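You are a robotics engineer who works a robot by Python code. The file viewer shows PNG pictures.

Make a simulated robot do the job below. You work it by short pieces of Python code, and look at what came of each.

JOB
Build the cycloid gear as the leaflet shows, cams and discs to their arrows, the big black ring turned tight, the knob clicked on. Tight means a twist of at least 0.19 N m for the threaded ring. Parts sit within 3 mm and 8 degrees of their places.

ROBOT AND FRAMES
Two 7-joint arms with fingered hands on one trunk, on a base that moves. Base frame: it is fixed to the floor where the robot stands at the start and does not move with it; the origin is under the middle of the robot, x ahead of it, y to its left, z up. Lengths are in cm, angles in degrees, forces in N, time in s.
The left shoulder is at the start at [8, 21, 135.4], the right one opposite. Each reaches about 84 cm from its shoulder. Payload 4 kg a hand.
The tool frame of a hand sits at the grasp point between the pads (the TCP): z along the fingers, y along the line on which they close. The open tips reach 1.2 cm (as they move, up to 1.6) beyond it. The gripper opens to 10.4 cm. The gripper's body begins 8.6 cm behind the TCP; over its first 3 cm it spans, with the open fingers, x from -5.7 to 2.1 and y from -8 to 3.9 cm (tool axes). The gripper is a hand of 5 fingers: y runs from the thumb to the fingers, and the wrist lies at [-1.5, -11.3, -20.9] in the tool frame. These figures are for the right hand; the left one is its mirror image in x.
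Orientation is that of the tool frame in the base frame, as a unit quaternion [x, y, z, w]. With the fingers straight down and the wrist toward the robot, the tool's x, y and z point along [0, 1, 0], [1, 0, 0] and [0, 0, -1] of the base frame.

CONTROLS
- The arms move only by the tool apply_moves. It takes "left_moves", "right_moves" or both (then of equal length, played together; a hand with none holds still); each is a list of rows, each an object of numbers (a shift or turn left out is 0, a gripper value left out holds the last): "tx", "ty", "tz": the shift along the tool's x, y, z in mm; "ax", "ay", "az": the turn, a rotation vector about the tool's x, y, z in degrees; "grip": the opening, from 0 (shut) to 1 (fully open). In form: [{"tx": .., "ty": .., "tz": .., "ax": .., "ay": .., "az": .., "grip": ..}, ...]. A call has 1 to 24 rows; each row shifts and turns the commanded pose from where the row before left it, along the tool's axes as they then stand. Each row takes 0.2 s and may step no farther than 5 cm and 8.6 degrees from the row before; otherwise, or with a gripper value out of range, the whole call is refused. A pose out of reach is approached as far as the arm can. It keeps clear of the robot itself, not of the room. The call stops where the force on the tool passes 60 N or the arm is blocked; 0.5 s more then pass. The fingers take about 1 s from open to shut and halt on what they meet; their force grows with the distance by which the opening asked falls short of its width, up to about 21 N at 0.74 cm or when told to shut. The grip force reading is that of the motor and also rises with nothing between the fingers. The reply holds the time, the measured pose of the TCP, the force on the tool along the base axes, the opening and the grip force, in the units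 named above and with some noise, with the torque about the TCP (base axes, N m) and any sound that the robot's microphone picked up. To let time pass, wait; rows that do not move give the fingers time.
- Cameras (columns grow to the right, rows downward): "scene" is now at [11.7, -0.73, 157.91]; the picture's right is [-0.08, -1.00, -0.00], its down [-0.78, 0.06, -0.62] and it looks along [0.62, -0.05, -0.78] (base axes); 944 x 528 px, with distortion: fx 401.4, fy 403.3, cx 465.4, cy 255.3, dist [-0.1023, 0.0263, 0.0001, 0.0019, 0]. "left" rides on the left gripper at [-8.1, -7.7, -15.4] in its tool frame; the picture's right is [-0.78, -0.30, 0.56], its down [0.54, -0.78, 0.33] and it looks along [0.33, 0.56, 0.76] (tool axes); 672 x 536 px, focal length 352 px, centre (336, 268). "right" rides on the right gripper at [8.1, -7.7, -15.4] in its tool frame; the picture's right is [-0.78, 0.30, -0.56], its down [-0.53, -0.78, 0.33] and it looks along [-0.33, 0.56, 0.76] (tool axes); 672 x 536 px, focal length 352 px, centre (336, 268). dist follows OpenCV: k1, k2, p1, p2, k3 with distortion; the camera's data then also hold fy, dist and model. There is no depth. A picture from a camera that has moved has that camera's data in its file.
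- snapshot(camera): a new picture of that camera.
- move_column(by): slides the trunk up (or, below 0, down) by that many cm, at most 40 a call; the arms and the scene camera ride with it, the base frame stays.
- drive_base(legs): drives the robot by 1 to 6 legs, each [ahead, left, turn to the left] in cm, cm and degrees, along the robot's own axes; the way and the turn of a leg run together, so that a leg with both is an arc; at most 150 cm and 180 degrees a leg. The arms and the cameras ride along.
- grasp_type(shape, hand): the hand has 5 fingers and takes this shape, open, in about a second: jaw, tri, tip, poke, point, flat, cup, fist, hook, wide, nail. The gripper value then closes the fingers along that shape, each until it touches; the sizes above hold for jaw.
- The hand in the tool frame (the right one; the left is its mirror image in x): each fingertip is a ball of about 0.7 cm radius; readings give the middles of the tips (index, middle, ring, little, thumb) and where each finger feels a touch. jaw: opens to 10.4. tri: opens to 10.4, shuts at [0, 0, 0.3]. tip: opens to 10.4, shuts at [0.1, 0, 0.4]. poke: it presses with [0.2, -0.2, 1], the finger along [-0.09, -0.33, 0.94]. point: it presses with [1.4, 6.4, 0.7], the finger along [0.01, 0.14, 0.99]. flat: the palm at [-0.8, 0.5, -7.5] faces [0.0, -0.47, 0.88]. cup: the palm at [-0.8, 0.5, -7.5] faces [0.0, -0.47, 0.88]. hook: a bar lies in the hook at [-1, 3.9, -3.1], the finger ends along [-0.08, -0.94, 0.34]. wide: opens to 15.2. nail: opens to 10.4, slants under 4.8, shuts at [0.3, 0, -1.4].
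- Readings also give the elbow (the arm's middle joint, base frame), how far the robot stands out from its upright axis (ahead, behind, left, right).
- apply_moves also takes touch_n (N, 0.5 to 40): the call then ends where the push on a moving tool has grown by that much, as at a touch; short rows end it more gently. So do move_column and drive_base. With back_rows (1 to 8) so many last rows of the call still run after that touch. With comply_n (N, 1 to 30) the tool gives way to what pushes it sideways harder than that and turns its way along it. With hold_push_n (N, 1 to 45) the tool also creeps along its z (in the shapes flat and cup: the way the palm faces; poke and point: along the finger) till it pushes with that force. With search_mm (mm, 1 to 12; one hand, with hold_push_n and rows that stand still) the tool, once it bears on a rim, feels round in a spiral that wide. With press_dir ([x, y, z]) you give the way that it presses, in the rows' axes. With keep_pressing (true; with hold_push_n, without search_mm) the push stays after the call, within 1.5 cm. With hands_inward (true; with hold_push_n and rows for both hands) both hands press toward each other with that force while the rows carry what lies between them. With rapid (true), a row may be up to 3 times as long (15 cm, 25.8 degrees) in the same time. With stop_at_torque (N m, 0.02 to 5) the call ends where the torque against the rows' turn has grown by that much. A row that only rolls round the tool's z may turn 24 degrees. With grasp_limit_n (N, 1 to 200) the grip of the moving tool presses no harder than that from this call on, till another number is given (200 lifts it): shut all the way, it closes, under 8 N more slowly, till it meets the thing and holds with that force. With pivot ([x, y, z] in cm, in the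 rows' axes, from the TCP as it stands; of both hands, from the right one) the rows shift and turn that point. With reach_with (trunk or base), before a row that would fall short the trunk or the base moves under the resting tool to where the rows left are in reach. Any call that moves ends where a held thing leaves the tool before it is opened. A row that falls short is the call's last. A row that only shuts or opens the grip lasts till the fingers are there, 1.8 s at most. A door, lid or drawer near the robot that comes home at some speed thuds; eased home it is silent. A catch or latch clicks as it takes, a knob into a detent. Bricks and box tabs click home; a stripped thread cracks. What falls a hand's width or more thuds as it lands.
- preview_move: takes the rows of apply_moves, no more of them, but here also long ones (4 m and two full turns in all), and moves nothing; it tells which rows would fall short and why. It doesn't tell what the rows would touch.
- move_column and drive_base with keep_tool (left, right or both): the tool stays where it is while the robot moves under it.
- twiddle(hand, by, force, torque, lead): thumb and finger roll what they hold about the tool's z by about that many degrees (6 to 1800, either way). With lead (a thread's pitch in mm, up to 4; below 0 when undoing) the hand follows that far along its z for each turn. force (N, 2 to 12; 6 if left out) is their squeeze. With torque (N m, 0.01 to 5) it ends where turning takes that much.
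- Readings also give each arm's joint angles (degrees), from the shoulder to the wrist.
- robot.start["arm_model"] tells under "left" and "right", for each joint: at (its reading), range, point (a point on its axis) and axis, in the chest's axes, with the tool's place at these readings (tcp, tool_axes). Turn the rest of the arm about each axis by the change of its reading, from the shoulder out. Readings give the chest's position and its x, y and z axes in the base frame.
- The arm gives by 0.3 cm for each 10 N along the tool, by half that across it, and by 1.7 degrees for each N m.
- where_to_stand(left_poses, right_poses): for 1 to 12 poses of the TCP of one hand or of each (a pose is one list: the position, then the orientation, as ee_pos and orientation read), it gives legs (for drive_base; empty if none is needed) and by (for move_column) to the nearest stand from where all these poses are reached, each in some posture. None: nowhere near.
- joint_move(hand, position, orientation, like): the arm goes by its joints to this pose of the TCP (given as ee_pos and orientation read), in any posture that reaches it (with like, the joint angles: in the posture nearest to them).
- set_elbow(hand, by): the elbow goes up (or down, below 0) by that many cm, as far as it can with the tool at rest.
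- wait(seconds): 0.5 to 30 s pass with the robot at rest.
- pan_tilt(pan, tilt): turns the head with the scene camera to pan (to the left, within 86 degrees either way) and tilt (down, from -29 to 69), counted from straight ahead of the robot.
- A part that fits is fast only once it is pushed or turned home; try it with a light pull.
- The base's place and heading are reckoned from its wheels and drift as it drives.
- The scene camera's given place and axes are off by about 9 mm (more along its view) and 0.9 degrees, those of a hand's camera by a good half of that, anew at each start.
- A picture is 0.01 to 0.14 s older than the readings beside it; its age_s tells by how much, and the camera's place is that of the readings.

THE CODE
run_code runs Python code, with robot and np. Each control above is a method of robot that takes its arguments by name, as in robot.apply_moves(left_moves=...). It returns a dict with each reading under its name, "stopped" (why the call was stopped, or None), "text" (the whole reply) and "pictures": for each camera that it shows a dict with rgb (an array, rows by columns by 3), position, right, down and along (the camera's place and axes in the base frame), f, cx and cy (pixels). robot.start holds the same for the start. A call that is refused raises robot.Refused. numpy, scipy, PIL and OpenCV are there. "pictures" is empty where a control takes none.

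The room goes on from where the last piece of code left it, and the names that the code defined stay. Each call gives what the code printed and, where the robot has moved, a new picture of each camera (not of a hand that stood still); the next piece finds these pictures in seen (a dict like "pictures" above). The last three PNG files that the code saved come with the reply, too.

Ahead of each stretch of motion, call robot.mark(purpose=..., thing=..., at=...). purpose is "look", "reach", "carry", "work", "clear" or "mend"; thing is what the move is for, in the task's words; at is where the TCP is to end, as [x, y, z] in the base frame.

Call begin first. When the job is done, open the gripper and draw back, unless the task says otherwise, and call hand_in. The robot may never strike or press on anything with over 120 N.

Request:
begin()

```text
The code runs in /workdir/runs/start0.
clock: 0.0
left_ee_pos: [56.72, 10.89, 108.71]
left_orientation: [0.707, 0.707, -0.001, 0.0]
left_contact_force: [0.1, 0.1, 0.0]
left_moment: [-0.01, -0.03, -0.06]
left_gripper_width: 10.36
left_finger_force: 0.0
left_shape: jaw
left_fingertips: [[-0.63, 5.81, 0.32], [1.11, 5.93, 0.4], [2.85, 6.02, -0.04], [4.34, 5.71, -1.91], [0.02, -5.89, 0.21]]
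left_joint angles: [-9.4, 35.3, -4.8, 92.7, -5.7, -91.8, 12.2]
left_elbow: [23.68, 18.4, 110.04]
right_ee_pos: [39.01, -30.13, 111.51]
right_orientation: [0.707, 0.707, -0.001, -0.002]
right_contact_force: [0.0, 0.0, -0.5]
right_moment: [-0.02, -0.03, 0.01]
right_gripper_width: 10.39
right_finger_force: 0.0
right_shape: jaw
right_fingertips: [[0.57, 5.83, 0.22], [-1.09, 5.86, 0.45], [-2.79, 5.91, 0.07], [-4.29, 5.75, -1.91], [-0.09, -5.87, 0.22]]
right_joint angles: [0.2, 21.0, 31.9, 128.8, 9.4, -114.8, -27.0]
right_elbow: [17.13, -20.01, 106.88]
trunk travel left (down, up): [-72.9, 11.1]
robot x, y, heading: [-0.11, -0.17, -0.2]
stands out: [64.4, 27.0, 28.4, 36.5]
chest position: [0.3, -0.06, 135.4]
chest axes: [[1.0, 0.0, -0.0024], [0.0, 1.0, 0.0004], [0.0024, -0.0004, 1.0]]
head pan, tilt: [-4.6, 51.5]
at 0 s; pictures: scene, right, left
```

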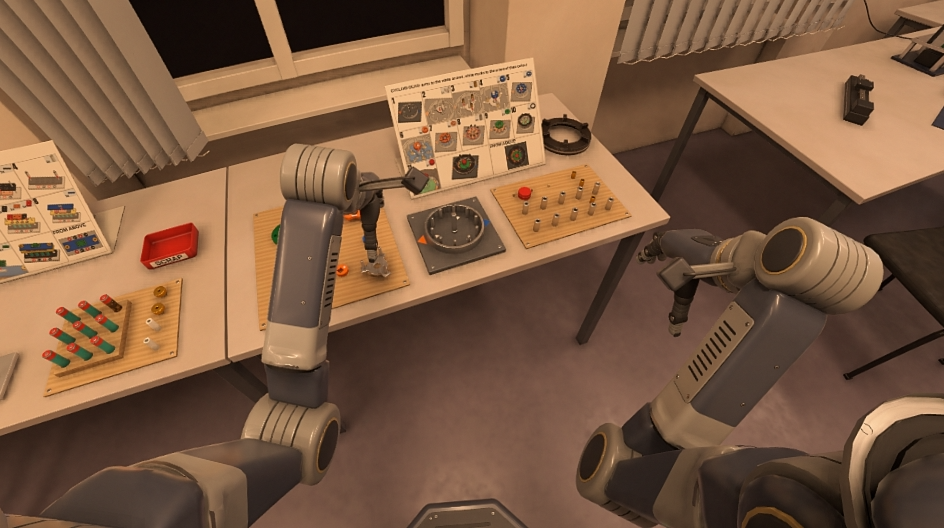

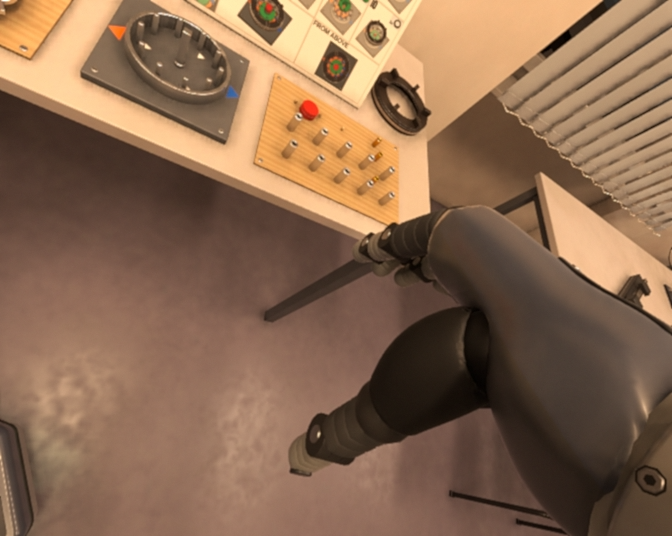

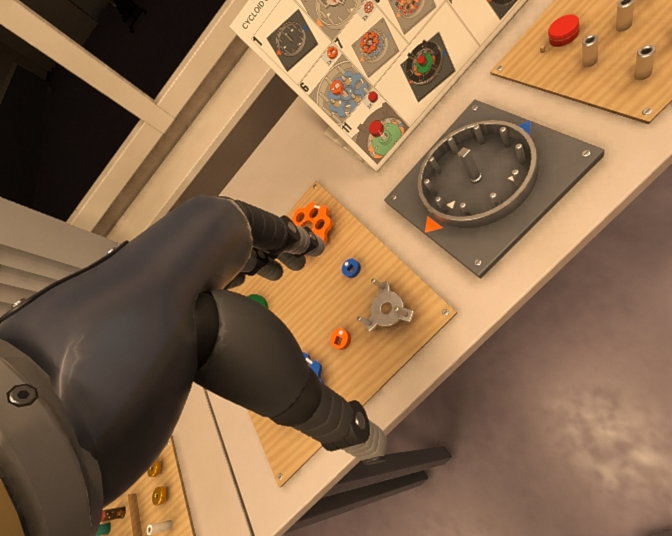

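```python
import numpy as np, cv2, os
from PIL import Image
print(robot.start.keys())
P=robot.start['pictures']
for k,v in P.items():
    print(k,{a:(b if a!='rgb' else b.shape) for a,b in v.items()})
print(robot.start['arm_model'])
def crop(img,x0,y0,x1,y1,s,name):
    c=img[y0:y1,x0:x1]
    c=cv2.resize(c,None,fx=s,fy=s,interpolation=cv2.INTER_CUBIC)
    Image.fromarray(c).save(name)
crop(P['scene']['rgb'],375,45,555,205,7,'a.png')
crop(P['scene']['rgb'],380,100,680,290,4,'b.png')
crop(P['left']['rgb'],220,0,620,380,3,'c.png')
print(os.listdir('.'))
```

```text
dict_keys(['stopped', 'text', 'clock', 'left_ee_pos', 'left_orientation', 'left_contact_force', 'left_moment', 'left_gripper_width', 'left_finger_force', 'left_shape', 'left_fingertips', 'left_joint angles', 'left_elbow', 'right_ee_pos', 'right_orientation', 'right_contact_force', 'right_moment', 'right_gripper_width', 'right_finger_force', 'right_shape', 'right_fingertips', 'right_joint angles', 'right_elbow', 'trunk travel left (down, up)', 'robot x, y, heading', 'stands out', 'chest position', 'chest axes', 'head pan, tilt', 'pictures', 'arm_model'])
scene {'position': array([ 11.7 ,  -0.73, 157.91]), 'right': array([-7.950e-02, -9.968e-01, -2.000e-04]), 'down': array([-0.7818,  0.0625, -0.6204]), 'along': array([ 0.6184, -0.0492, -0.7843]), 'f': 401.4, 'cx': 465.4, 'cy': 255.3, 'fy': 403.3, 'dist': array([-1.023e-01,  2.630e-02,  1.000e-04,  1.900e-03,  0.000e+00]), 'model': 'radial', 'age_s': 0.022, 'rgb': (528, 944, 3)}
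right {'position': array([ 31.46, -22.07, 127.01]), 'right': array([ 0.2957, -0.7781,  0.5542]), 'down': array([-0.7777, -0.533 , -0.3334]), 'along': array([ 0.5547, -0.3323, -0.7627]), 'f': 351.6, 'cx': 336.0, 'cy': 268.0, 'age_s': 0.02, 'rgb': (536, 672, 3)}
left {'position': array([ 49.03,   2.89, 124.21]), 'right': array([-0.2962, -0.7754, -0.5577]), 'down': array([-0.7772,  0.535 , -0.3311]), 'along': array([ 0.5552,  0.3353, -0.7612]), 'f': 351.6, 'cx': 336.0, 'cy': 268.0, 'age_s': 0.033, 'rgb': (536, 672, 3)}
{'left': {'at': [-9.39, 35.28, -4.82, 92.75, -5.74, -91.81, 12.17], 'range': [[-107.0, 107.0], [-66.0, 124.0], [-147.0, 147.0], [2.0, 147.0], [-164.0, 164.0], [-115.0, 115.0], [-172.0, 172.0]], 'point': [[7.66, 21.05, 7.02], [7.68, 21.05, 0.02], [12.83, 20.2, -7.31], [23.26, 18.65, -25.58], [29.33, 16.83, -18.1], [44.82, 12.54, -5.53], [49.05, 12.53, -11.11]], 'axis': [[-0.0024, 0.0004, 1.0], [-0.1632, -0.9866, 0.0], [-0.5718, 0.0946, 0.8149], [-0.2301, -0.9719, -0.0487], [-0.7592, 0.2106, -0.6159], [-0.1681, -0.9775, -0.1272], [-0.6046, 0.0003, 0.7965]], 'slides': [False, False, False, False, False, False, False], 'tcp': [56.24, 11.03, -26.42], 'tool_axes': [[0.0001, 1.0, -0.0003], [1.0, -0.0001, 0.0035], [0.0035, -0.0003, -1.0]]}, 'right': {'at': [0.17, 21.0, 31.89, 128.78, 9.41, -114.83, -26.99], 'range': [[-107.0, 107.0], [-66.0, 124.0], [-147.0, 147.0], [2.0, 147.0], [-164.0, 164.0], [-115.0, 115.0], [-172.0, 172.0]], 'point': [[7.66, -20.95, 7.04], [7.68, -20.95, 0.04], [10.93, -20.96, -8.36], [16.92, -19.93, -28.56], [19.11, -23.22, -19.59], [27.08, -31.64, -2.8], [31.31, -31.64, -8.37]], 'axis': [[0.0024, -0.0004, -1.0], [-0.0029, -1.0, 0.0004], [0.3606, -0.0014, -0.9327], [-0.4951, -0.8477, -0.1902], [0.3903, -0.4126, 0.8231], [-0.3615, -0.8908, -0.2752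], [0.6045, 0.0007, -0.7966]], 'slides': [False, False, False, False, False, False, False], 'tcp': [38.49, -30.12, -23.68], 'tool_axes': [[0.0001, 1.0, 0.0009], [1.0, -0.0001, 0.0034], [0.0034, 0.0009, -1.0]]}}
['now.json', '.link', '.new', 'a.png', '.mark', 'c.png', '.shown', 'printed.txt', 'pics', 'b.png']
at 0 s; pictures: a.png, b.png, c.png
```

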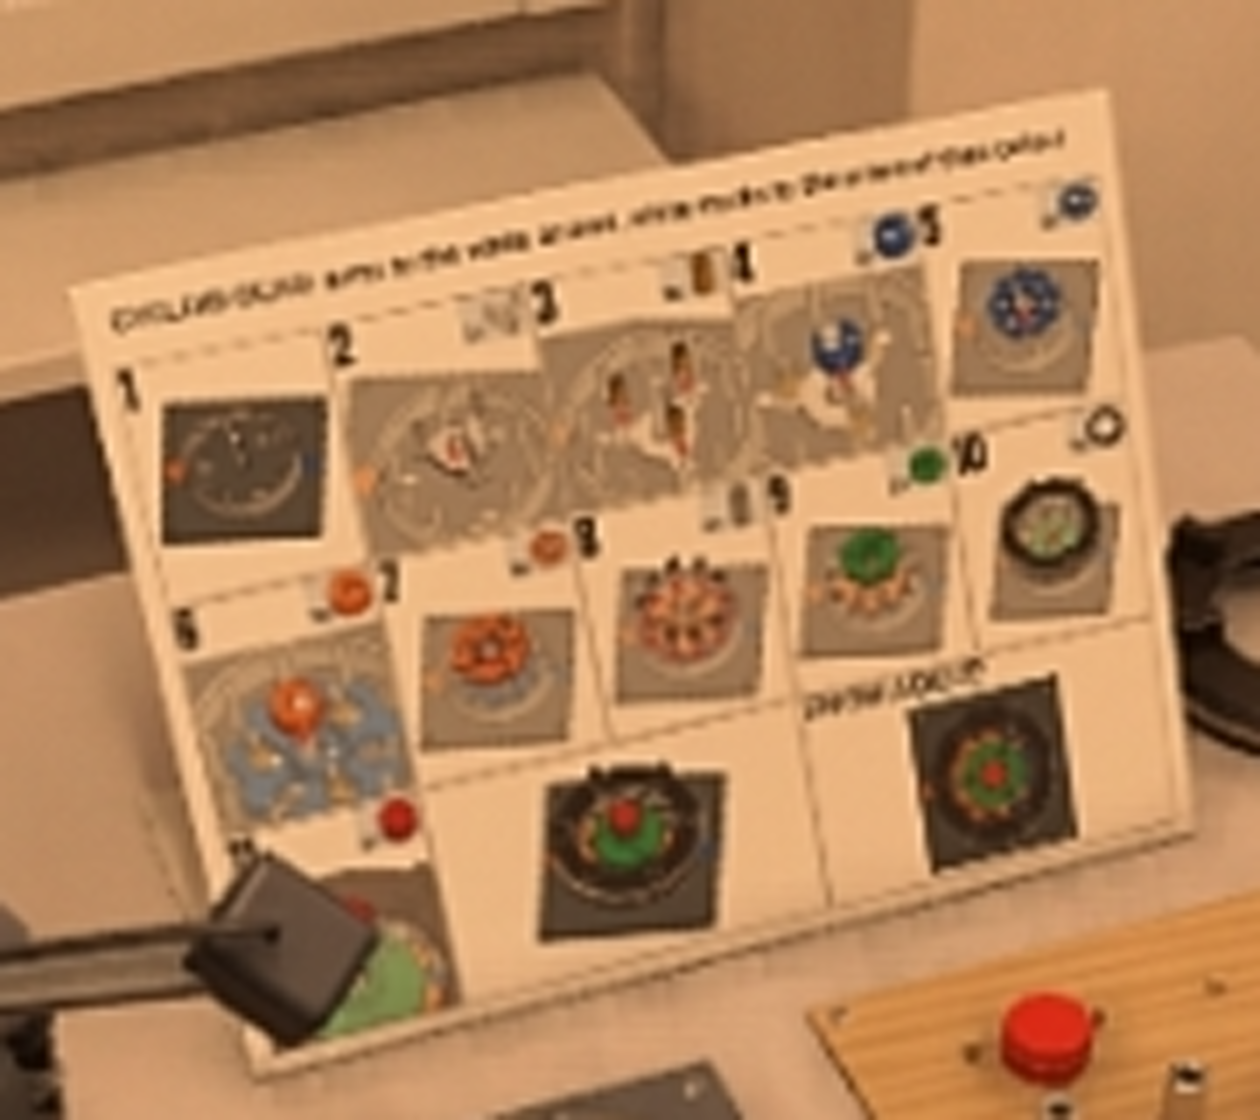

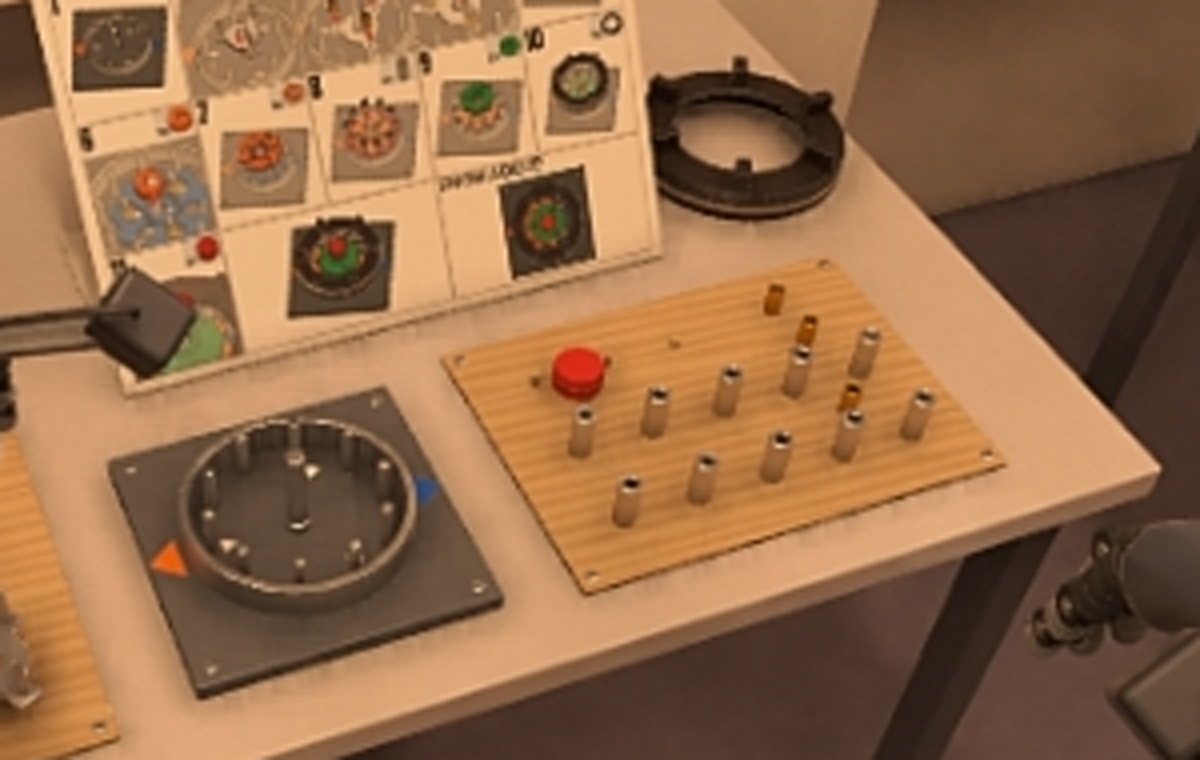

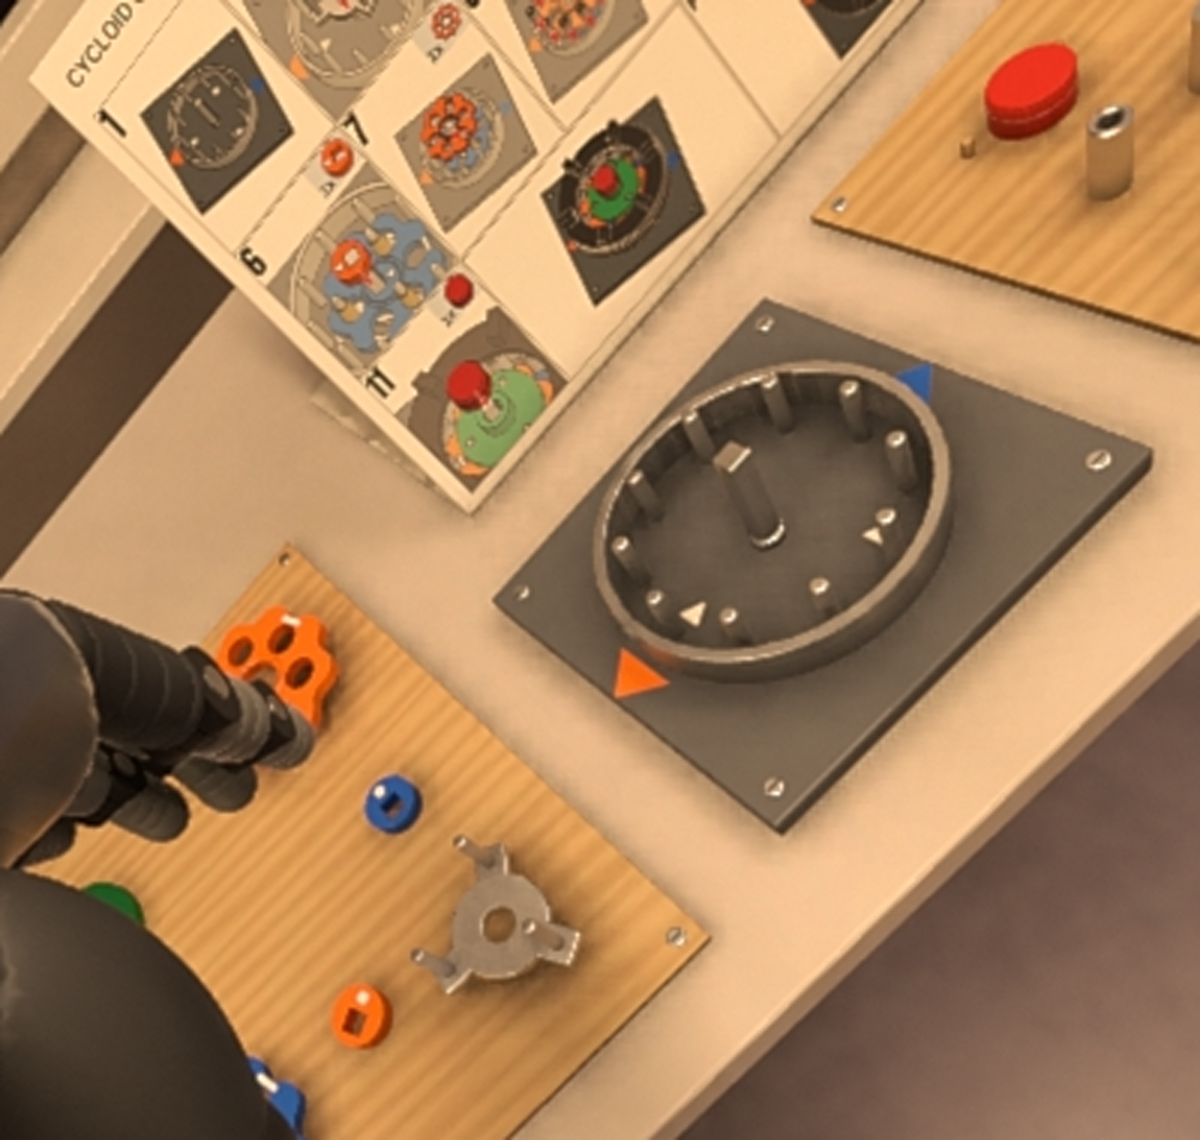

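```python
from scipy.spatial.transform import Rotation as Rot
from scipy.optimize import least_squares
np.set_printoptions(precision=3,suppress=True,linewidth=160)
def camR(c):
    R=np.array([c['right'],c['down'],c['along']],float).T
    u,s,vt=np.linalg.svd(R); return u@vt
def Kof(c): return np.array([[c['f'],0,c['cx']],[0,c.get('fy',c['f']),c['cy']],[0,0,1.]])
def Dof(c): return np.array(c.get('dist',np.zeros(5)),float)
def proj(c,X):
    X=np.atleast_2d(np.array(X,float)); Y=(X-c['position'])@camR(c)
    x=Y[:,0]/Y[:,2]; y=Y[:,1]/Y[:,2]; k1,k2,p1,p2,k3=Dof(c); r2=x*x+y*y
    g=1+k1*r2+k2*r2*r2+k3*r2**3
    xd=x*g+2*p1*x*y+p2*(r2+2*x*x); yd=y*g+p1*(r2+2*y*y)+2*p2*x*y
    K=Kof(c); return np.stack([K[0,0]*xd+K[0,2],K[1,1]*yd+K[1,2]],1)
def ray(c,uv):
    uv=np.atleast_2d(np.array(uv,float))
    n=cv2.undistortPoints(uv.reshape(-1,1,2),Kof(c),Dof(c)).reshape(-1,2)
    d=np.c_[n,np.ones(len(n))]@camR(c).T
    return d/np.linalg.norm(d,axis=1)[:,None]
def onz(c,uv,z):
    d=ray(c,uv); p=np.array(c['position']); t=(z-p[2])/d[:,2]; return p+d*t[:,None]
def tri(obs):
    A=np.zeros((3,3));b=np.zeros(3)
    for c,uv in obs:
        d=ray(c,uv)[0];M=np.eye(3)-np.outer(d,d);A+=M;b+=M@c['position']
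    X=np.linalg.solve(A,b)
    return X,[np.round(proj(c,X)[0]-uv,1) for c,uv in obs]
def avgsnap(cam,n=6):
    ims=[];
    for i in range(n):
        r=robot.snapshot(camera=cam); c=r['pictures'][cam]; ims.append(c['rgb'].astype(np.float32))
    c=dict(c); c['rgb']=np.clip(np.mean(ims,0),0,255).astype(np.uint8); c['f32']=np.mean(ims,0); return c
S0=avgsnap('scene');L0=avgsnap('left');R0=avgsnap('right')
def zoom(c,x0,y0,x1,y1,s,name,gain=1.0,grid=10,pts=None,gamma=1.0):
    img=c['f32'] if 'f32' in c else c['rgb'].astype(np.float32)
    H,W=img.shape[:2]
    M=np.array([[s,0,-s*x0],[0,s,-s*y0]],float)
    im=cv2.warpAffine(img,M,(int((x1-x0)*s),int((y1-y0)*s)),flags=cv2.INTER_CUBIC)
    im=np.clip(255*(np.clip(im*gain,0,255)/255)**gamma,0,255).astype(np.uint8).copy()
    if grid:
        for x in range(int(np.ceil(x0/grid))*grid,int(x1),grid):
            X=int((x-x0)*s); cv2.line(im,(X,0),(X,8),(0,255,255),1)
            if x%(2*grid)==0: cv2.putText(im,str(x),(X+2,20),0,0.4,(0,255,255),1)
        for y in range(int(np.ceil(y0/grid))*grid,int(y1),grid):
            Y=int((y-y0)*s); cv2.line(im,(0,Y),(8,Y),(0,255,255),1)
            if y%(2*grid)==0: cv2.putText(im,str(y),(10,Y+4),0,0.4,(0,255,255),1)
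    if pts is not None:
        for p in np.atleast_2d(pts):
            cv2.circle(im,(int(round((p[0]-x0)*s*16)),int(round((p[1]-y0)*s*16))),20,(0,255,0),-1,cv2.LINE_AA,4)
    if name: Image.fromarray(im).save(name)
    return im
zoom(S0,400,170,650,290,5,'a.png')
zoom(L0,370,0,672,290,4,'b.png')
zoom(R0,60,0,440,230,3.5,'c.png')
print(L0['position'],S0['position'])
```

```text
[ 49.03   2.89 124.21] [ 11.7   -0.73 157.91]
at 0 s; pictures: a.png, b.png, c.png
```

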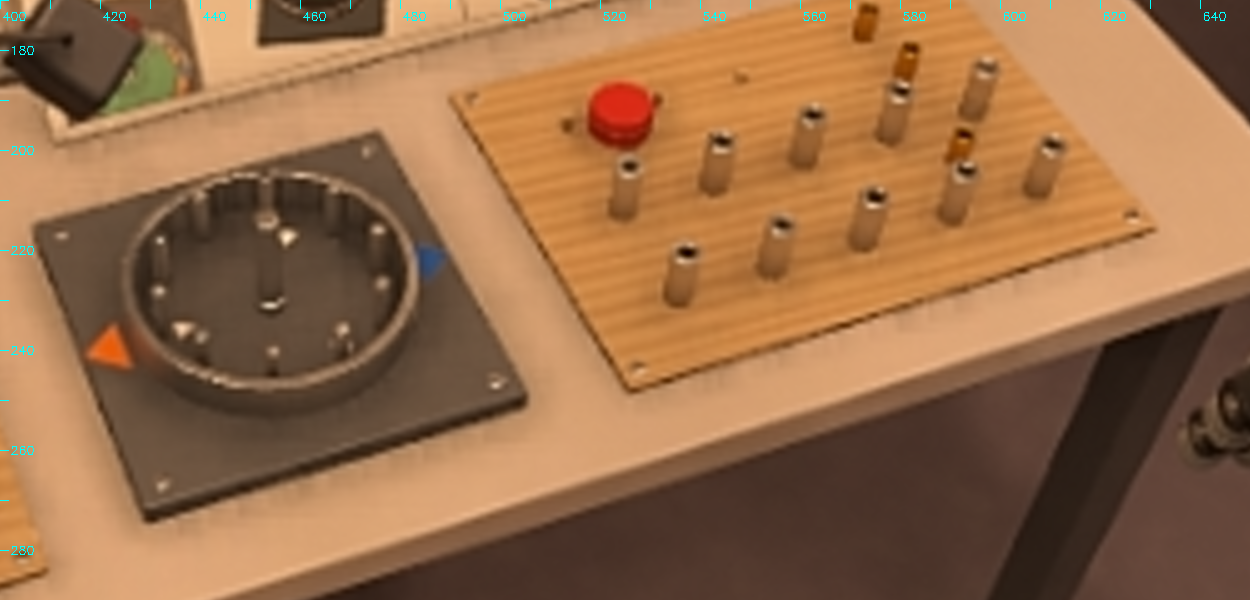

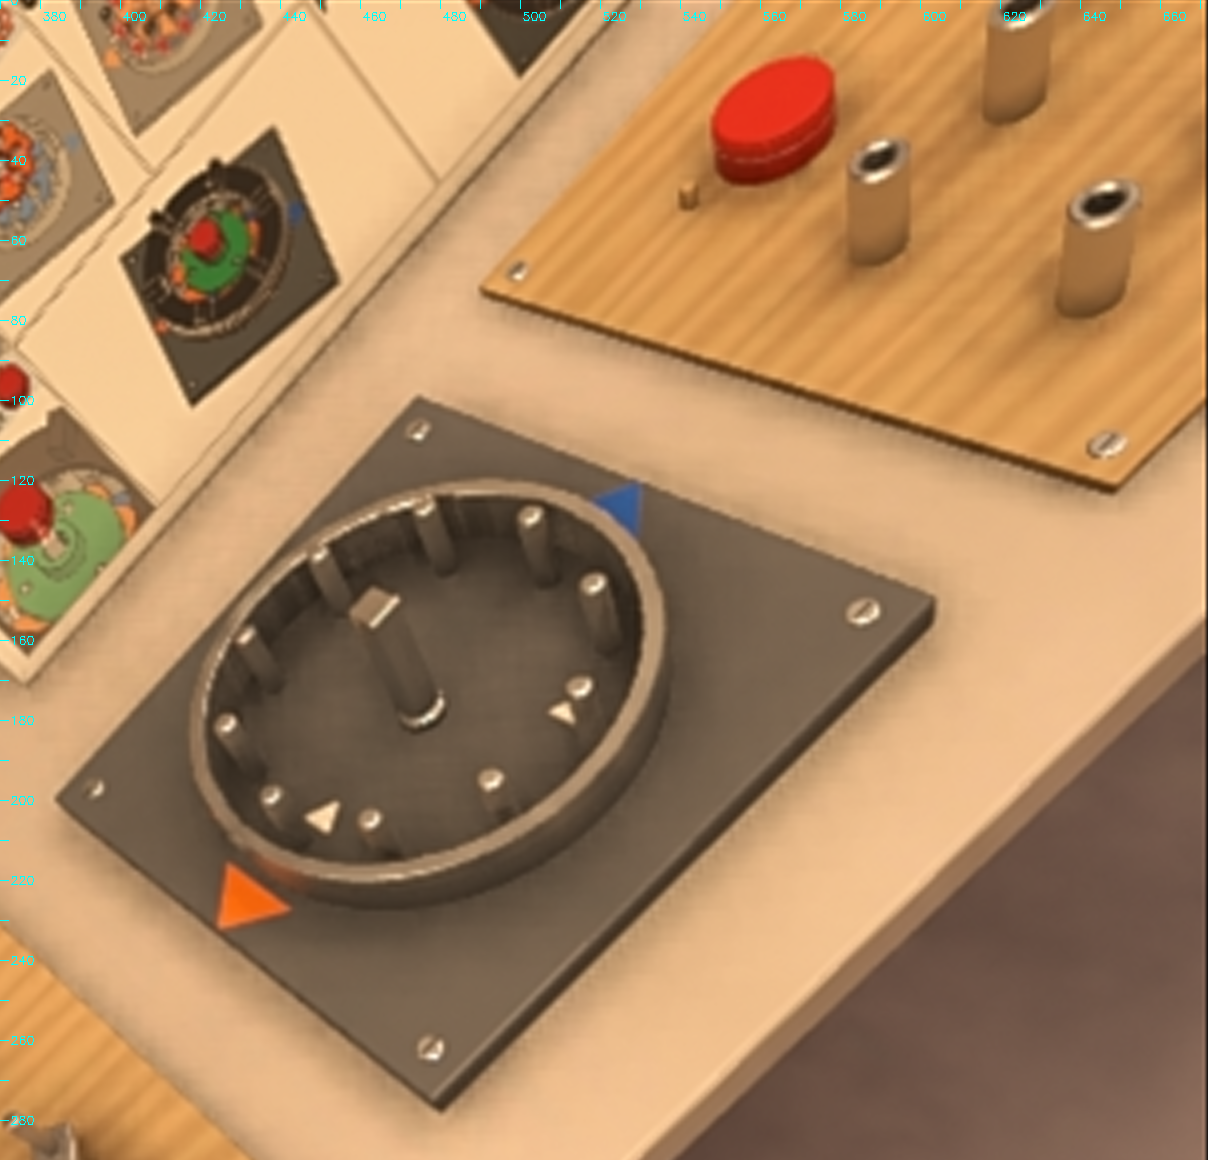

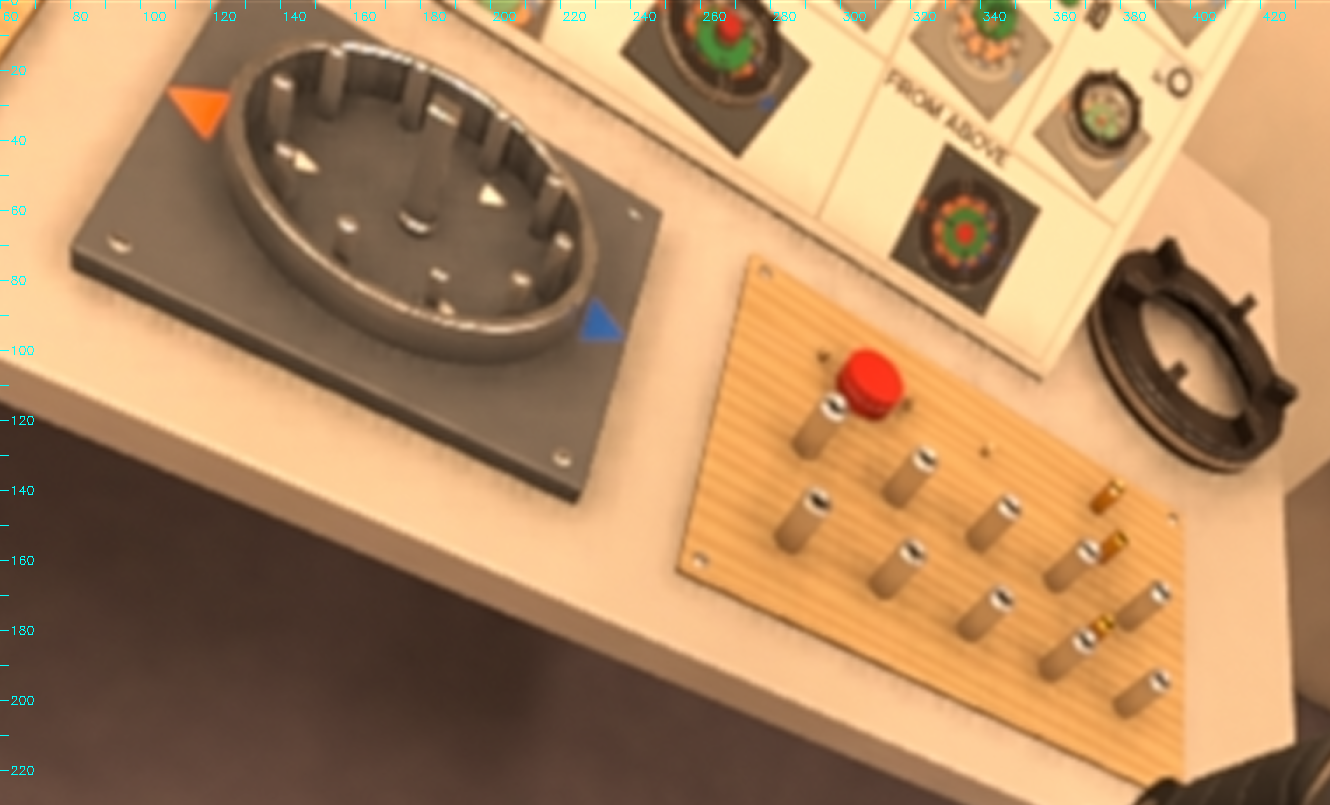

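```python
def fS(x,y): return (400+x/5,170+y/5)
def fL(x,y): return (370+x/4,0+y/4)
def fR(x,y): return (60+x/3.5,y/3.5)
pts={
'h_fl':[(S0,fS(62,236)),(L0,fL(96,790))],
'h_fr':[(S0,fS(367,151)),(L0,fL(418,430)),(R0,fR(634,213))],
'h_nr':[(S0,fS(496,383)),(L0,fL(863,611)),(R0,fR(562,458))],
'h_nl':[(S0,fS(163,485)),(L0,fL(431,1049)),(R0,fR(119,243))],
'b_fl':[(S0,fS(472,97)),(L0,fL(517,271)),(R0,fR(765,271))],
'b_nl':[(S0,fS(639,371)),(L0,fL(1106,445)),(R0,fR(699,560))],
'b_nr':[(S0,fS(1132,216)),],
'shaft':[(S0,fS(267,214)),(L0,fL(375,607)),(R0,fR(443,108))],
'knob':[(S0,fS(621,107)),(L0,fL(774,105)),(R0,fR(872,377))],
'r1':[(S0,fS(629,166)),(L0,fL(878,159)),(R0,fR(835,406))],
'r6':[(S0,fS(686,253)),(L0,fL(1104,202)),(R0,fR(818,500))],
'r10':[(S0,fS(1053,144)),(R0,fR(1160,681))],
'r5':[(S0,fS(986,68)),(R0,fR(1160,593))],
'b1':[(S0,fS(868,7)),(R0,fR(1116,487))],
}
for k,o in pts.items():
    if len(o)>1:
        X,e=tri(o); print(k,X,e)
```

```text
h_fl [77.712  6.864 89.957] [array([-1.6, -0.4]), array([ 3.1, -1.1])]
h_fr [92.881 -9.229 79.271] [array([-0.7,  0.6]), array([ 0. , -5.2]), array([-2.2,  1.7])]
h_nr [ 75.241 -14.246  79.593] [array([-0.4,  1. ]), array([ 0.2, -6.1]), array([-2.6,  1. ])]
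h_nl [69.763  2.889 80.197] [array([-1.2,  1. ]), array([ 2. , -6.3]), array([-3.9, -0. ])]
b_fl [ 97.701 -15.887  78.308] [array([-0.5,  0.9]), array([-0.6, -6.1]), array([-2.3,  1.8])]
b_nl [ 76.074 -21.839  78.75 ] [array([-0.3,  1.2]), array([ 0.2, -6.6]), array([-2.2,  0.9])]
shaft [81.315 -3.083 86.182] [array([-0.8,  1.7]), array([-0.2, -6.8]), array([-2.3,  0.8])]
knob [ 94.334 -24.01   80.097] [array([-0. ,  0.8]), array([-0.9, -5.8]), array([-2.2,  1.4])]
r1 [ 87.642 -23.079  82.055] [array([0.1, 0.9]), array([-0.8, -6.7]), array([-2.7,  1.5])]
r6 [ 80.898 -24.87   82.259] [array([0.2, 0.9]), array([-0.6, -6.9]), array([-2.7,  1.2])]
r10 [ 89.53  -47.99   80.751] [array([ 0.9, -0.6]), array([-1.4, -0.1])]
r5 [ 95.207 -45.604  81.505] [array([ 1. , -0.7]), array([-1.5, -0.1])]
b1 [101.972 -40.517  80.628] [array([ 0.9, -0.7]), array([-1.4,  0. ])]
at 0 s; pictures: none, as the robot has not moved
```

```python
zoom(S0,230,180,430,340,6,'a.png')
zoom(L0,230,160,480,500,3.5,'b.png')
for n,uv,z in [('ring',(567,133),81),('leaf bl',(411,199),78.5),('leaf br',(545,164),78.5),('table corner',(670,217),78.5),('table edge l',(230,358),78.5),
  ('lb nl',(260,330),79),('lb nr',(409,284),79),('lb fl',(253,214),79),('carrier',(378,265),79.5),('ocam',(342,270),80),('green',(277,235),80),('odisc',(350,215),80),('leg',(582,343),0)]:
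    print(n,onz(S0,uv,z)[0])
print(tri([(S0,(385,86)),(L0,(230,26))]))
AM=robot.start['arm_model']
def fk(side,q):
    m=AM[side]; R=np.eye(3); t=np.zeros(3); pts=[]
    for i in range(7):
        a=np.array(m['axis'][i]); a=a/np.linalg.norm(a); p=np.array(m['point'][i])
        pts.append(R@p+t)
        Ri=Rot.from_rotvec(a*np.radians(q[i]-m['at'][i])).as_matrix()
        t=t+R@(p-Ri@p); R=R@Ri
    return R@np.array(m['tcp'])+t, R@np.array(m['tool_axes']).T, np.array(pts)
for s in ['left','right']:
    p,R,pts=fk(s,AM[s]['at']); print(p,pts, np.linalg.norm(np.diff(pts,axis=0),axis=1))
```

```text
ring [120.405 -42.754  81.   ]
leaf bl [95.848  8.133 78.5  ]
leaf br [108.205 -33.182  78.5  ]
table corner [ 83.332 -63.882  78.5  ]
table edge l [50.123 47.712 78.5  ]
lb nl [56.36  42.113 79.   ]
lb nr [66.351  8.395 79.   ]
lb fl [93.465 53.005 79.   ]
carrier [72.224 16.018 79.5  ]
ocam [71.004 24.672 80.   ]
green [83.902 43.561 80.   ]
odisc [89.494 24.571 80.   ]
leg [ 84.228 -57.023   0.   ]
(array([109.534,  12.717, 105.588]), [array([-1.8,  0.6]), array([ 1.6, -3.2])])
[ 56.24  11.03 -26.42] [[  7.66  21.05   7.02]
 [  7.68  21.05   0.02]
 [ 12.83  20.2   -7.31]
 [ 23.26  18.65 -25.58]
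 [ 29.33  16.83 -18.1 ]
 [ 44.82  12.54  -5.53]
 [ 49.05  12.53 -11.11]] [ 7.     8.999 21.095  9.803 20.405  7.002]
[ 38.49 -30.12 -23.68] [[  7.66 -20.95   7.04]
 [  7.68 -20.95   0.04]
 [ 10.93 -20.96  -8.36]
 [ 16.92 -19.93 -28.56]
 [ 19.11 -23.22 -19.59]
 [ 27.08 -31.64  -2.8 ]
 [ 31.31 -31.64  -8.37]] [ 7.     9.007 21.095  9.802 20.404  6.994]
at 0 s; pictures: a.png, b.png
```

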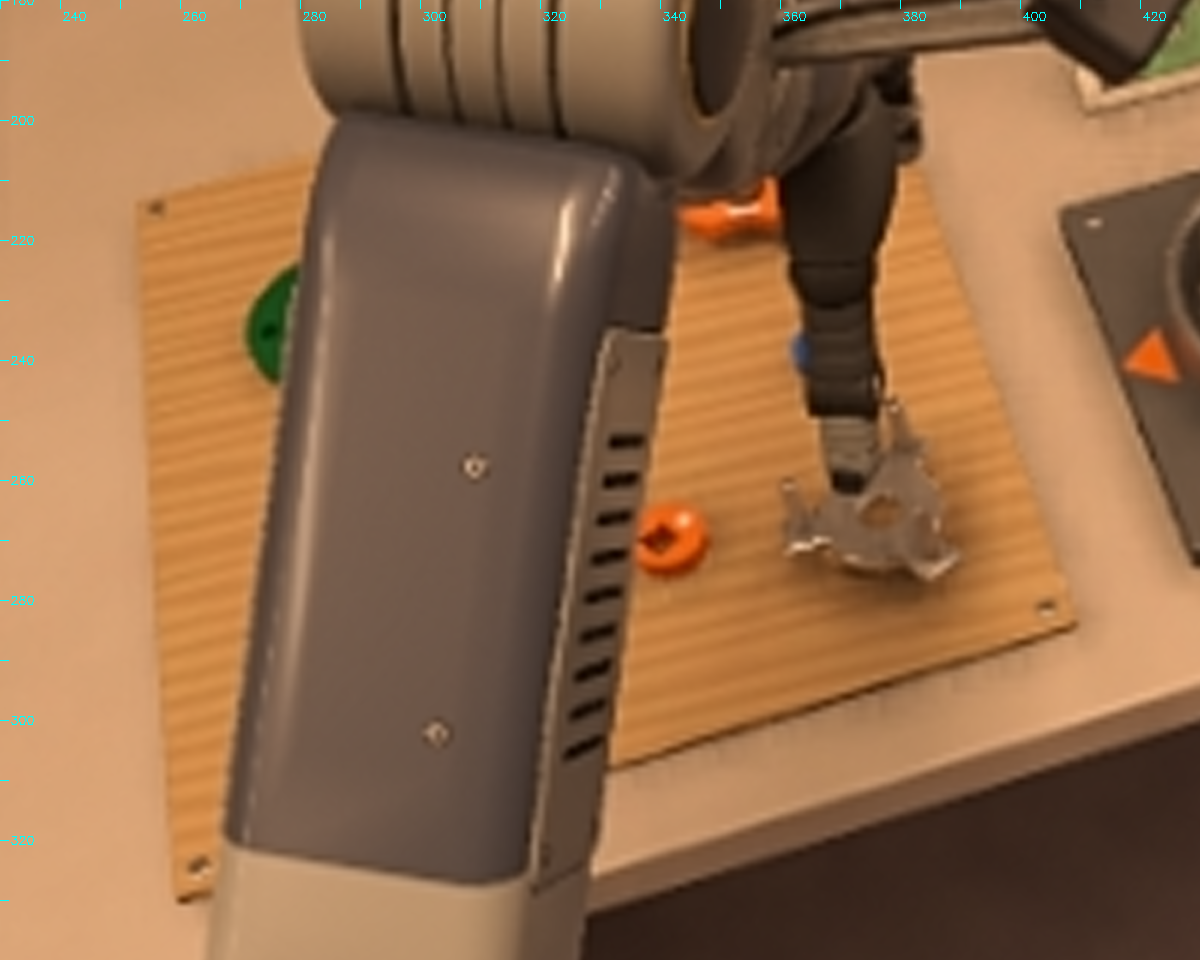

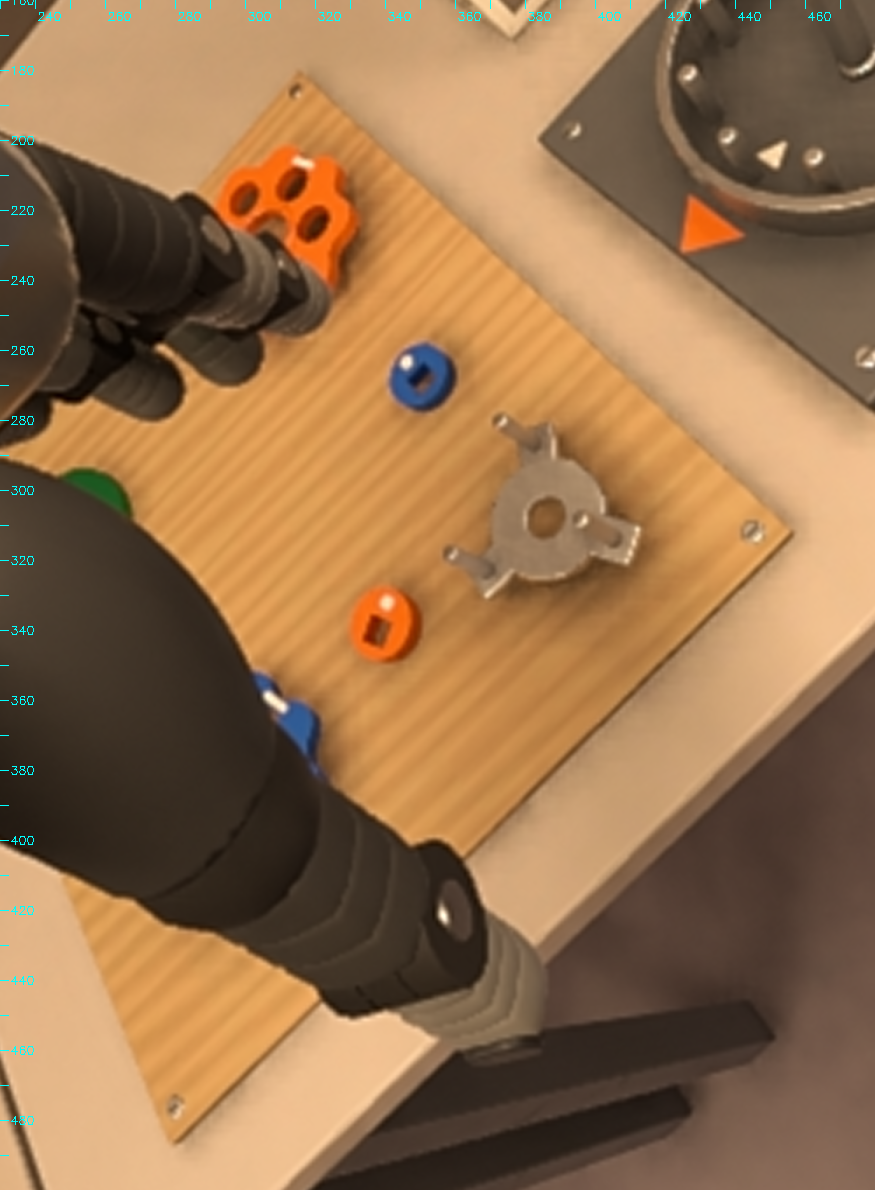

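```python
for n,a,b in [('bcam',(350.5,267.5),(346,263.3)),('ocam',(340,338.5),(340.5,332)),('odisc',(306,229),(316.5,206.5)),('bdisc',(290,380),(308.5,360))]:
    A=onz(L0,a,80)[0];B=onz(L0,b,80)[0];print(n,A,np.degrees(np.arctan2(*(B-A)[1::-1]))-16.6)
for uv in [(367,320),(381,283),(412,313)]:
    print(np.degrees(np.arctan2(*(onz(L0,uv,79.5)[0]-onz(L0,(386,308),79.5)[0])[1::-1]))-16.6)
def Rdown(psi):
    return Rot.from_euler('z',psi,degrees=True).as_matrix()@np.array([[0,1,0],[1,0,0],[0,0,-1.]]).T
def fkJ(side,q):
    m=AM[side]; R=np.eye(3); t=np.zeros(3); pts=[];ax=[]
    for i in range(7):
        a=np.array(m['axis'][i]); a=a/np.linalg.norm(a); p=np.array(m['point'][i])
        pts.append(R@p+t); ax.append(R@a)
        th=np.radians(q[i]-m['at'][i]); K=np.array([[0,-a[2],a[1]],[a[2],0,-a[0]],[-a[1],a[0],0]])
        Ri=np.eye(3)+np.sin(th)*K+(1-np.cos(th))*K@K
        t=t+R@(p-Ri@p); R=R@Ri
    P=R@np.array(m['tcp'])+t; ax=np.array(ax); pts=np.array(pts)
    J=np.vstack([np.cross(ax,P-pts).T,ax.T*20])
    return P,R@np.array(m['tool_axes']).T,J,pts
def ik(side,P,R,q0,it=80):
    rg=np.array(AM[side]['range']); q=np.array(q0,float); mid=rg.mean(1); hw=(rg[:,1]-rg[:,0])/2
    for k in range(it):
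        p,r,J,pts=fkJ(side,q)
        e=np.r_[P-p,20*cv2.Rodrigues(R@r.T)[0].ravel()]
        Jp=J.T@np.linalg.inv(J@J.T+1.0*np.eye(6))
        g=-((q-mid)/hw)**7*0.3 if k<it-15 else np.zeros(7)
        dq=Jp@e+(np.eye(7)-np.linalg.pinv(J)@J)@g
        dq=np.degrees(dq); dq*=min(1,12/max(1e-9,abs(dq).max()))
        q=np.clip(q+dq,rg[:,0]+1,rg[:,1]-1)
    return q,np.linalg.norm(e),pts
def yawrange(side,P):
    out=[]
    q,e,_=ik(side,P,Rdown(0),AM[side]['at'])
    res={0:e<0.2}
    for sg in (-1,1):
        qq=q.copy()
        for a in range(15,181,15):
            qq,e,_=ik(side,P,Rdown(sg*a),qq,40); res[sg*a]=e<0.2
    ok=[a for a in sorted(res) if res[a]]
    return (ok[0],ok[-1],len(ok)) if ok else None
T={'left':{'H':(0,0,84),'car':(-3,21,81),'green':(15,41,81),'od':(17,23,81),'bd':(-4,38,81)},
   'right':{'H':(0,0,84),'r6':(-6.6,-21,82),'r10':(-5,-45,82),'b1':(9,-42,81),'ring':(26,-49,82)}}
for (u0,v0,zc) in [(-46,-4,135.4),(-42,-4,135.4),(-42,-4,125),(-46,-4,125),(-38,-4,130)]:
    print(u0,v0,zc,{s:{k:yawrange(s,np.array([p[0]-u0,p[1]-v0,p[2]-zc])) for k,p in T[s].items()} for s in T})
```

```text
bcam [79.721 19.96  80.   ] 4.016615174464874
ocam [70.021 25.888 80.   ] -43.11901069493598
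odisc [92.573 25.239 80.   ] -67.13955538775247
bdisc [68.321 36.714 80.   ] -89.7296337729693
74.62054209913319
-29.2523206508549
-147.05955323247366
-46 -4 135.4 {'left': {'H': (-150, 120, 19), 'car': (-180, 180, 25), 'green': (0, 60, 5), 'od': (-30, 60, 7), 'bd': (-90, 180, 19)}, 'right': {'H': (-75, 135, 15), 'r6': (-180, 180, 25), 'r10': (-180, 135, 22), 'b1': (-105, 45, 11), 'ring': None}}
-42 -4 135.4 {'left': {'H': (-180, 150, 23), 'car': (-180, 180, 25), 'green': (-15, 90, 8), 'od': (-45, 75, 9), 'bd': (-135, 180, 22)}, 'right': {'H': (-105, 165, 19), 'r6': (-180, 180, 25), 'r10': (-180, 150, 23), 'b1': (-120, 60, 13), 'ring': None}}
-42 -4 125 {'left': {'H': (-180, 165, 24), 'car': (-180, 180, 25), 'green': (-45, 105, 11), 'od': (-75, 105, 13), 'bd': (-165, 180, 24)}, 'right': {'H': (-135, 180, 22), 'r6': (-180, 180, 21), 'r10': (-180, 180, 25), 'b1': (-150, 105, 18), 'ring': (-60, 0, 5)}}
-46 -4 125 {'left': {'H': (-180, 150, 23), 'car': (-180, 180, 25), 'green': (-30, 90, 9), 'od': (-60, 90, 11), 'bd': (-150, 180, 23)}, 'right': {'H': (-120, 180, 21), 'r6': (-180, 180, 25), 'r10': (-180, 165, 24), 'b1': (-135, 75, 15), 'ring': None}}
-38 -4 130 {'left': {'H': (-180, 165, 24), 'car': (-180, 180, 23), 'green': (-45, 120, 12), 'od': (-90, 120, 15), 'bd': (-165, 180, 24)}, 'right': {'H': (-135, 180, 22), 'r6': (-135, 105, 17), 'r10': (-180, 180, 25), 'b1': (-165, 105, 19), 'ring': (-60, 0, 5)}}
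at 0 s; pictures: none, as the robot has not moved
```

```python
th=np.radians(16.8); d=np.array([43.5,-19.4]); d=Rot.from_euler('z',0.2,degrees=True).as_matrix()[:2,:2]@d
V=np.array([[np.sin(th)/th,-(1-np.cos(th))/th],[(1-np.cos(th))/th,np.sin(th)/th]])
al=np.linalg.solve(V,d); print(al)
robot.mark(purpose='reach',thing='the gear parts on the table',at=[94.6,7.2,108.7])
r=robot.drive_base(legs=[[float(al[0]),float(al[1]),16.8]])
print(r['text'])
```

```text
[ 40.433 -25.497]
clock: 3.5
left_ee_pos: [94.01, 8.64, 108.75]
left_orientation: [0.59, 0.807, 0.0, -0.001]
left_contact_force: [0.7, -0.2, 0.7]
left_moment: [-0.03, -0.02, 0.02]
left_gripper_width: 10.37
left_finger_force: 0.0
left_shape: jaw
left_fingertips: [[-0.63, 5.81, 0.32], [1.11, 5.93, 0.4], [2.85, 6.02, -0.04], [4.34, 5.71, -1.91], [0.02, -5.89, 0.21]]
left_joint angles: [-9.4, 35.3, -4.8, 92.7, -5.8, -91.9, 12.2]
left_elbow: [60.27, 6.0, 109.59]
right_ee_pos: [89.67, -35.82, 111.55]
right_orientation: [0.59, 0.808, 0.001, -0.002]
right_contact_force: [-0.5, 1.1, 0.3]
right_moment: [-0.01, -0.02, -0.02]
right_gripper_width: 10.39
right_finger_force: 0.0
right_shape: jaw
right_fingertips: [[0.57, 5.83, 0.22], [-1.09, 5.86, 0.45], [-2.79, 5.91, 0.07], [-4.29, 5.75, -1.91], [-0.09, -5.87, 0.22]]
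right_joint angles: [0.2, 21.1, 31.9, 128.7, 9.4, -115.0, -27.0]
right_elbow: [65.85, -32.53, 106.79]
trunk travel left (down, up): [-72.9, 11.1]
robot x, y, heading: [43.31, -19.1, 17.9]
stands out: [64.4, 27.0, 28.4, 36.5]
chest position: [43.62, -18.98, 135.42]
chest axes: [[0.9524, 0.3049, -0.0025], [-0.3049, 0.9524, 0.0005], [0.0025, 0.0003, 1.0]]
head pan, tilt: [-4.6, 51.5]
at 4 s; pictures: scene, right, left
```

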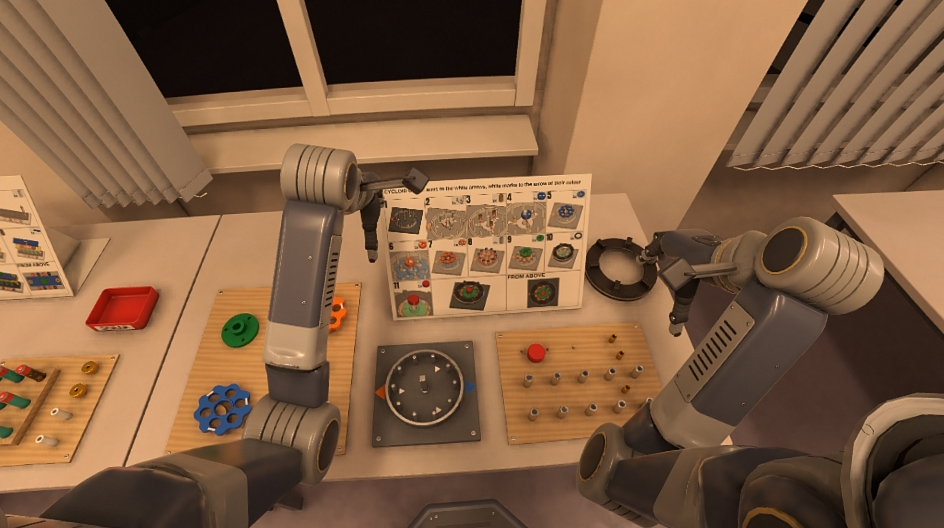

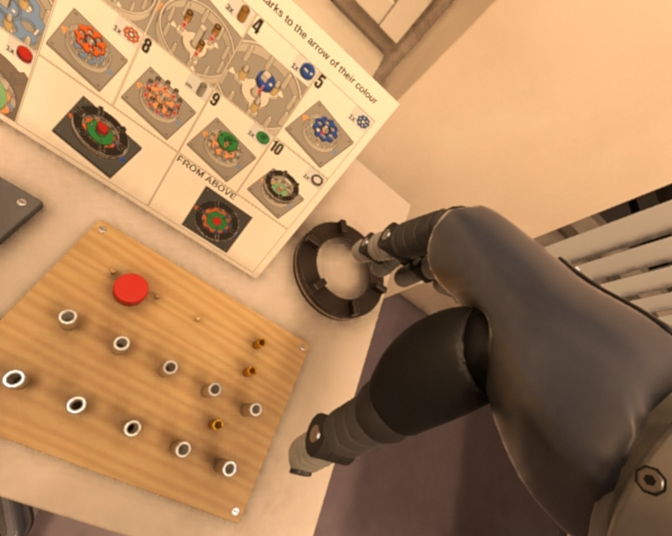

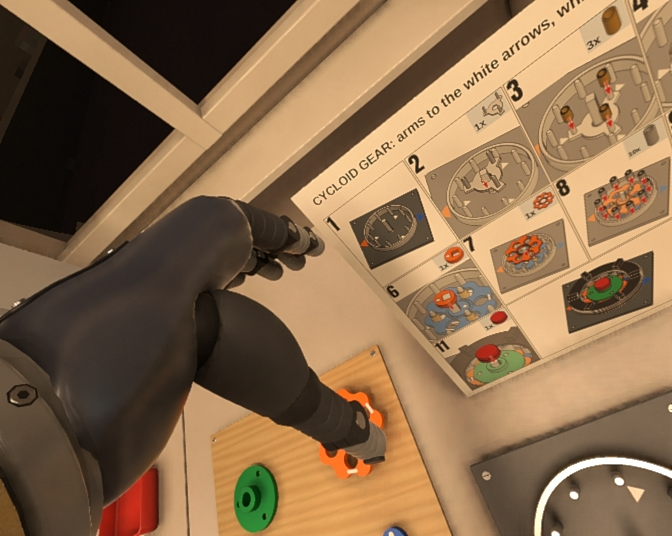

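```python
S1=avgsnap('scene',8);L1=avgsnap('left',8);R1=avgsnap('right',8)
ST1=r
u=np.array([np.cos(np.radians(16.6)),np.sin(np.radians(16.6)),0]); v=np.array([-u[1],u[0],0]); H0=np.array([81.3,-3.1,0])
def planeview(c,O,ex,ey,w,h,s,name=None,gain=1.0,gamma=1.0):
    xs,ys=np.meshgrid(np.arange(int(w*s))/s,np.arange(int(h*s))/s)
    X=O+xs[...,None]*ex+ys[...,None]*ey
    uv=proj(c,X.reshape(-1,3)).reshape(xs.shape+(2,)).astype(np.float32)
    img=c['f32'] if 'f32' in c else c['rgb'].astype(np.float32)
    im=cv2.remap(img.astype(np.float32),uv[...,0],uv[...,1],cv2.INTER_CUBIC)
    im=np.clip(255*(np.clip(im*gain,0,255)/255)**gamma,0,255).astype(np.uint8)
    if name: Image.fromarray(im).save(name)
    return im
TL=H0+31.5*u+8*v+np.array([0,0,105.6]); dn=(-14.4*u+np.array([0,0,-27.1])); dn/=np.linalg.norm(dn)
planeview(L1,TL-dn*1,-v,dn,32,33,45,'a.png')
planeview(R1,TL-dn*1-v*16,-v,dn,32,33,45,'b.png')
zoom(S1,350,220,680,460,4.5,'c.png')
```

```text
at 4 s; pictures: a.png, b.png, c.png
```

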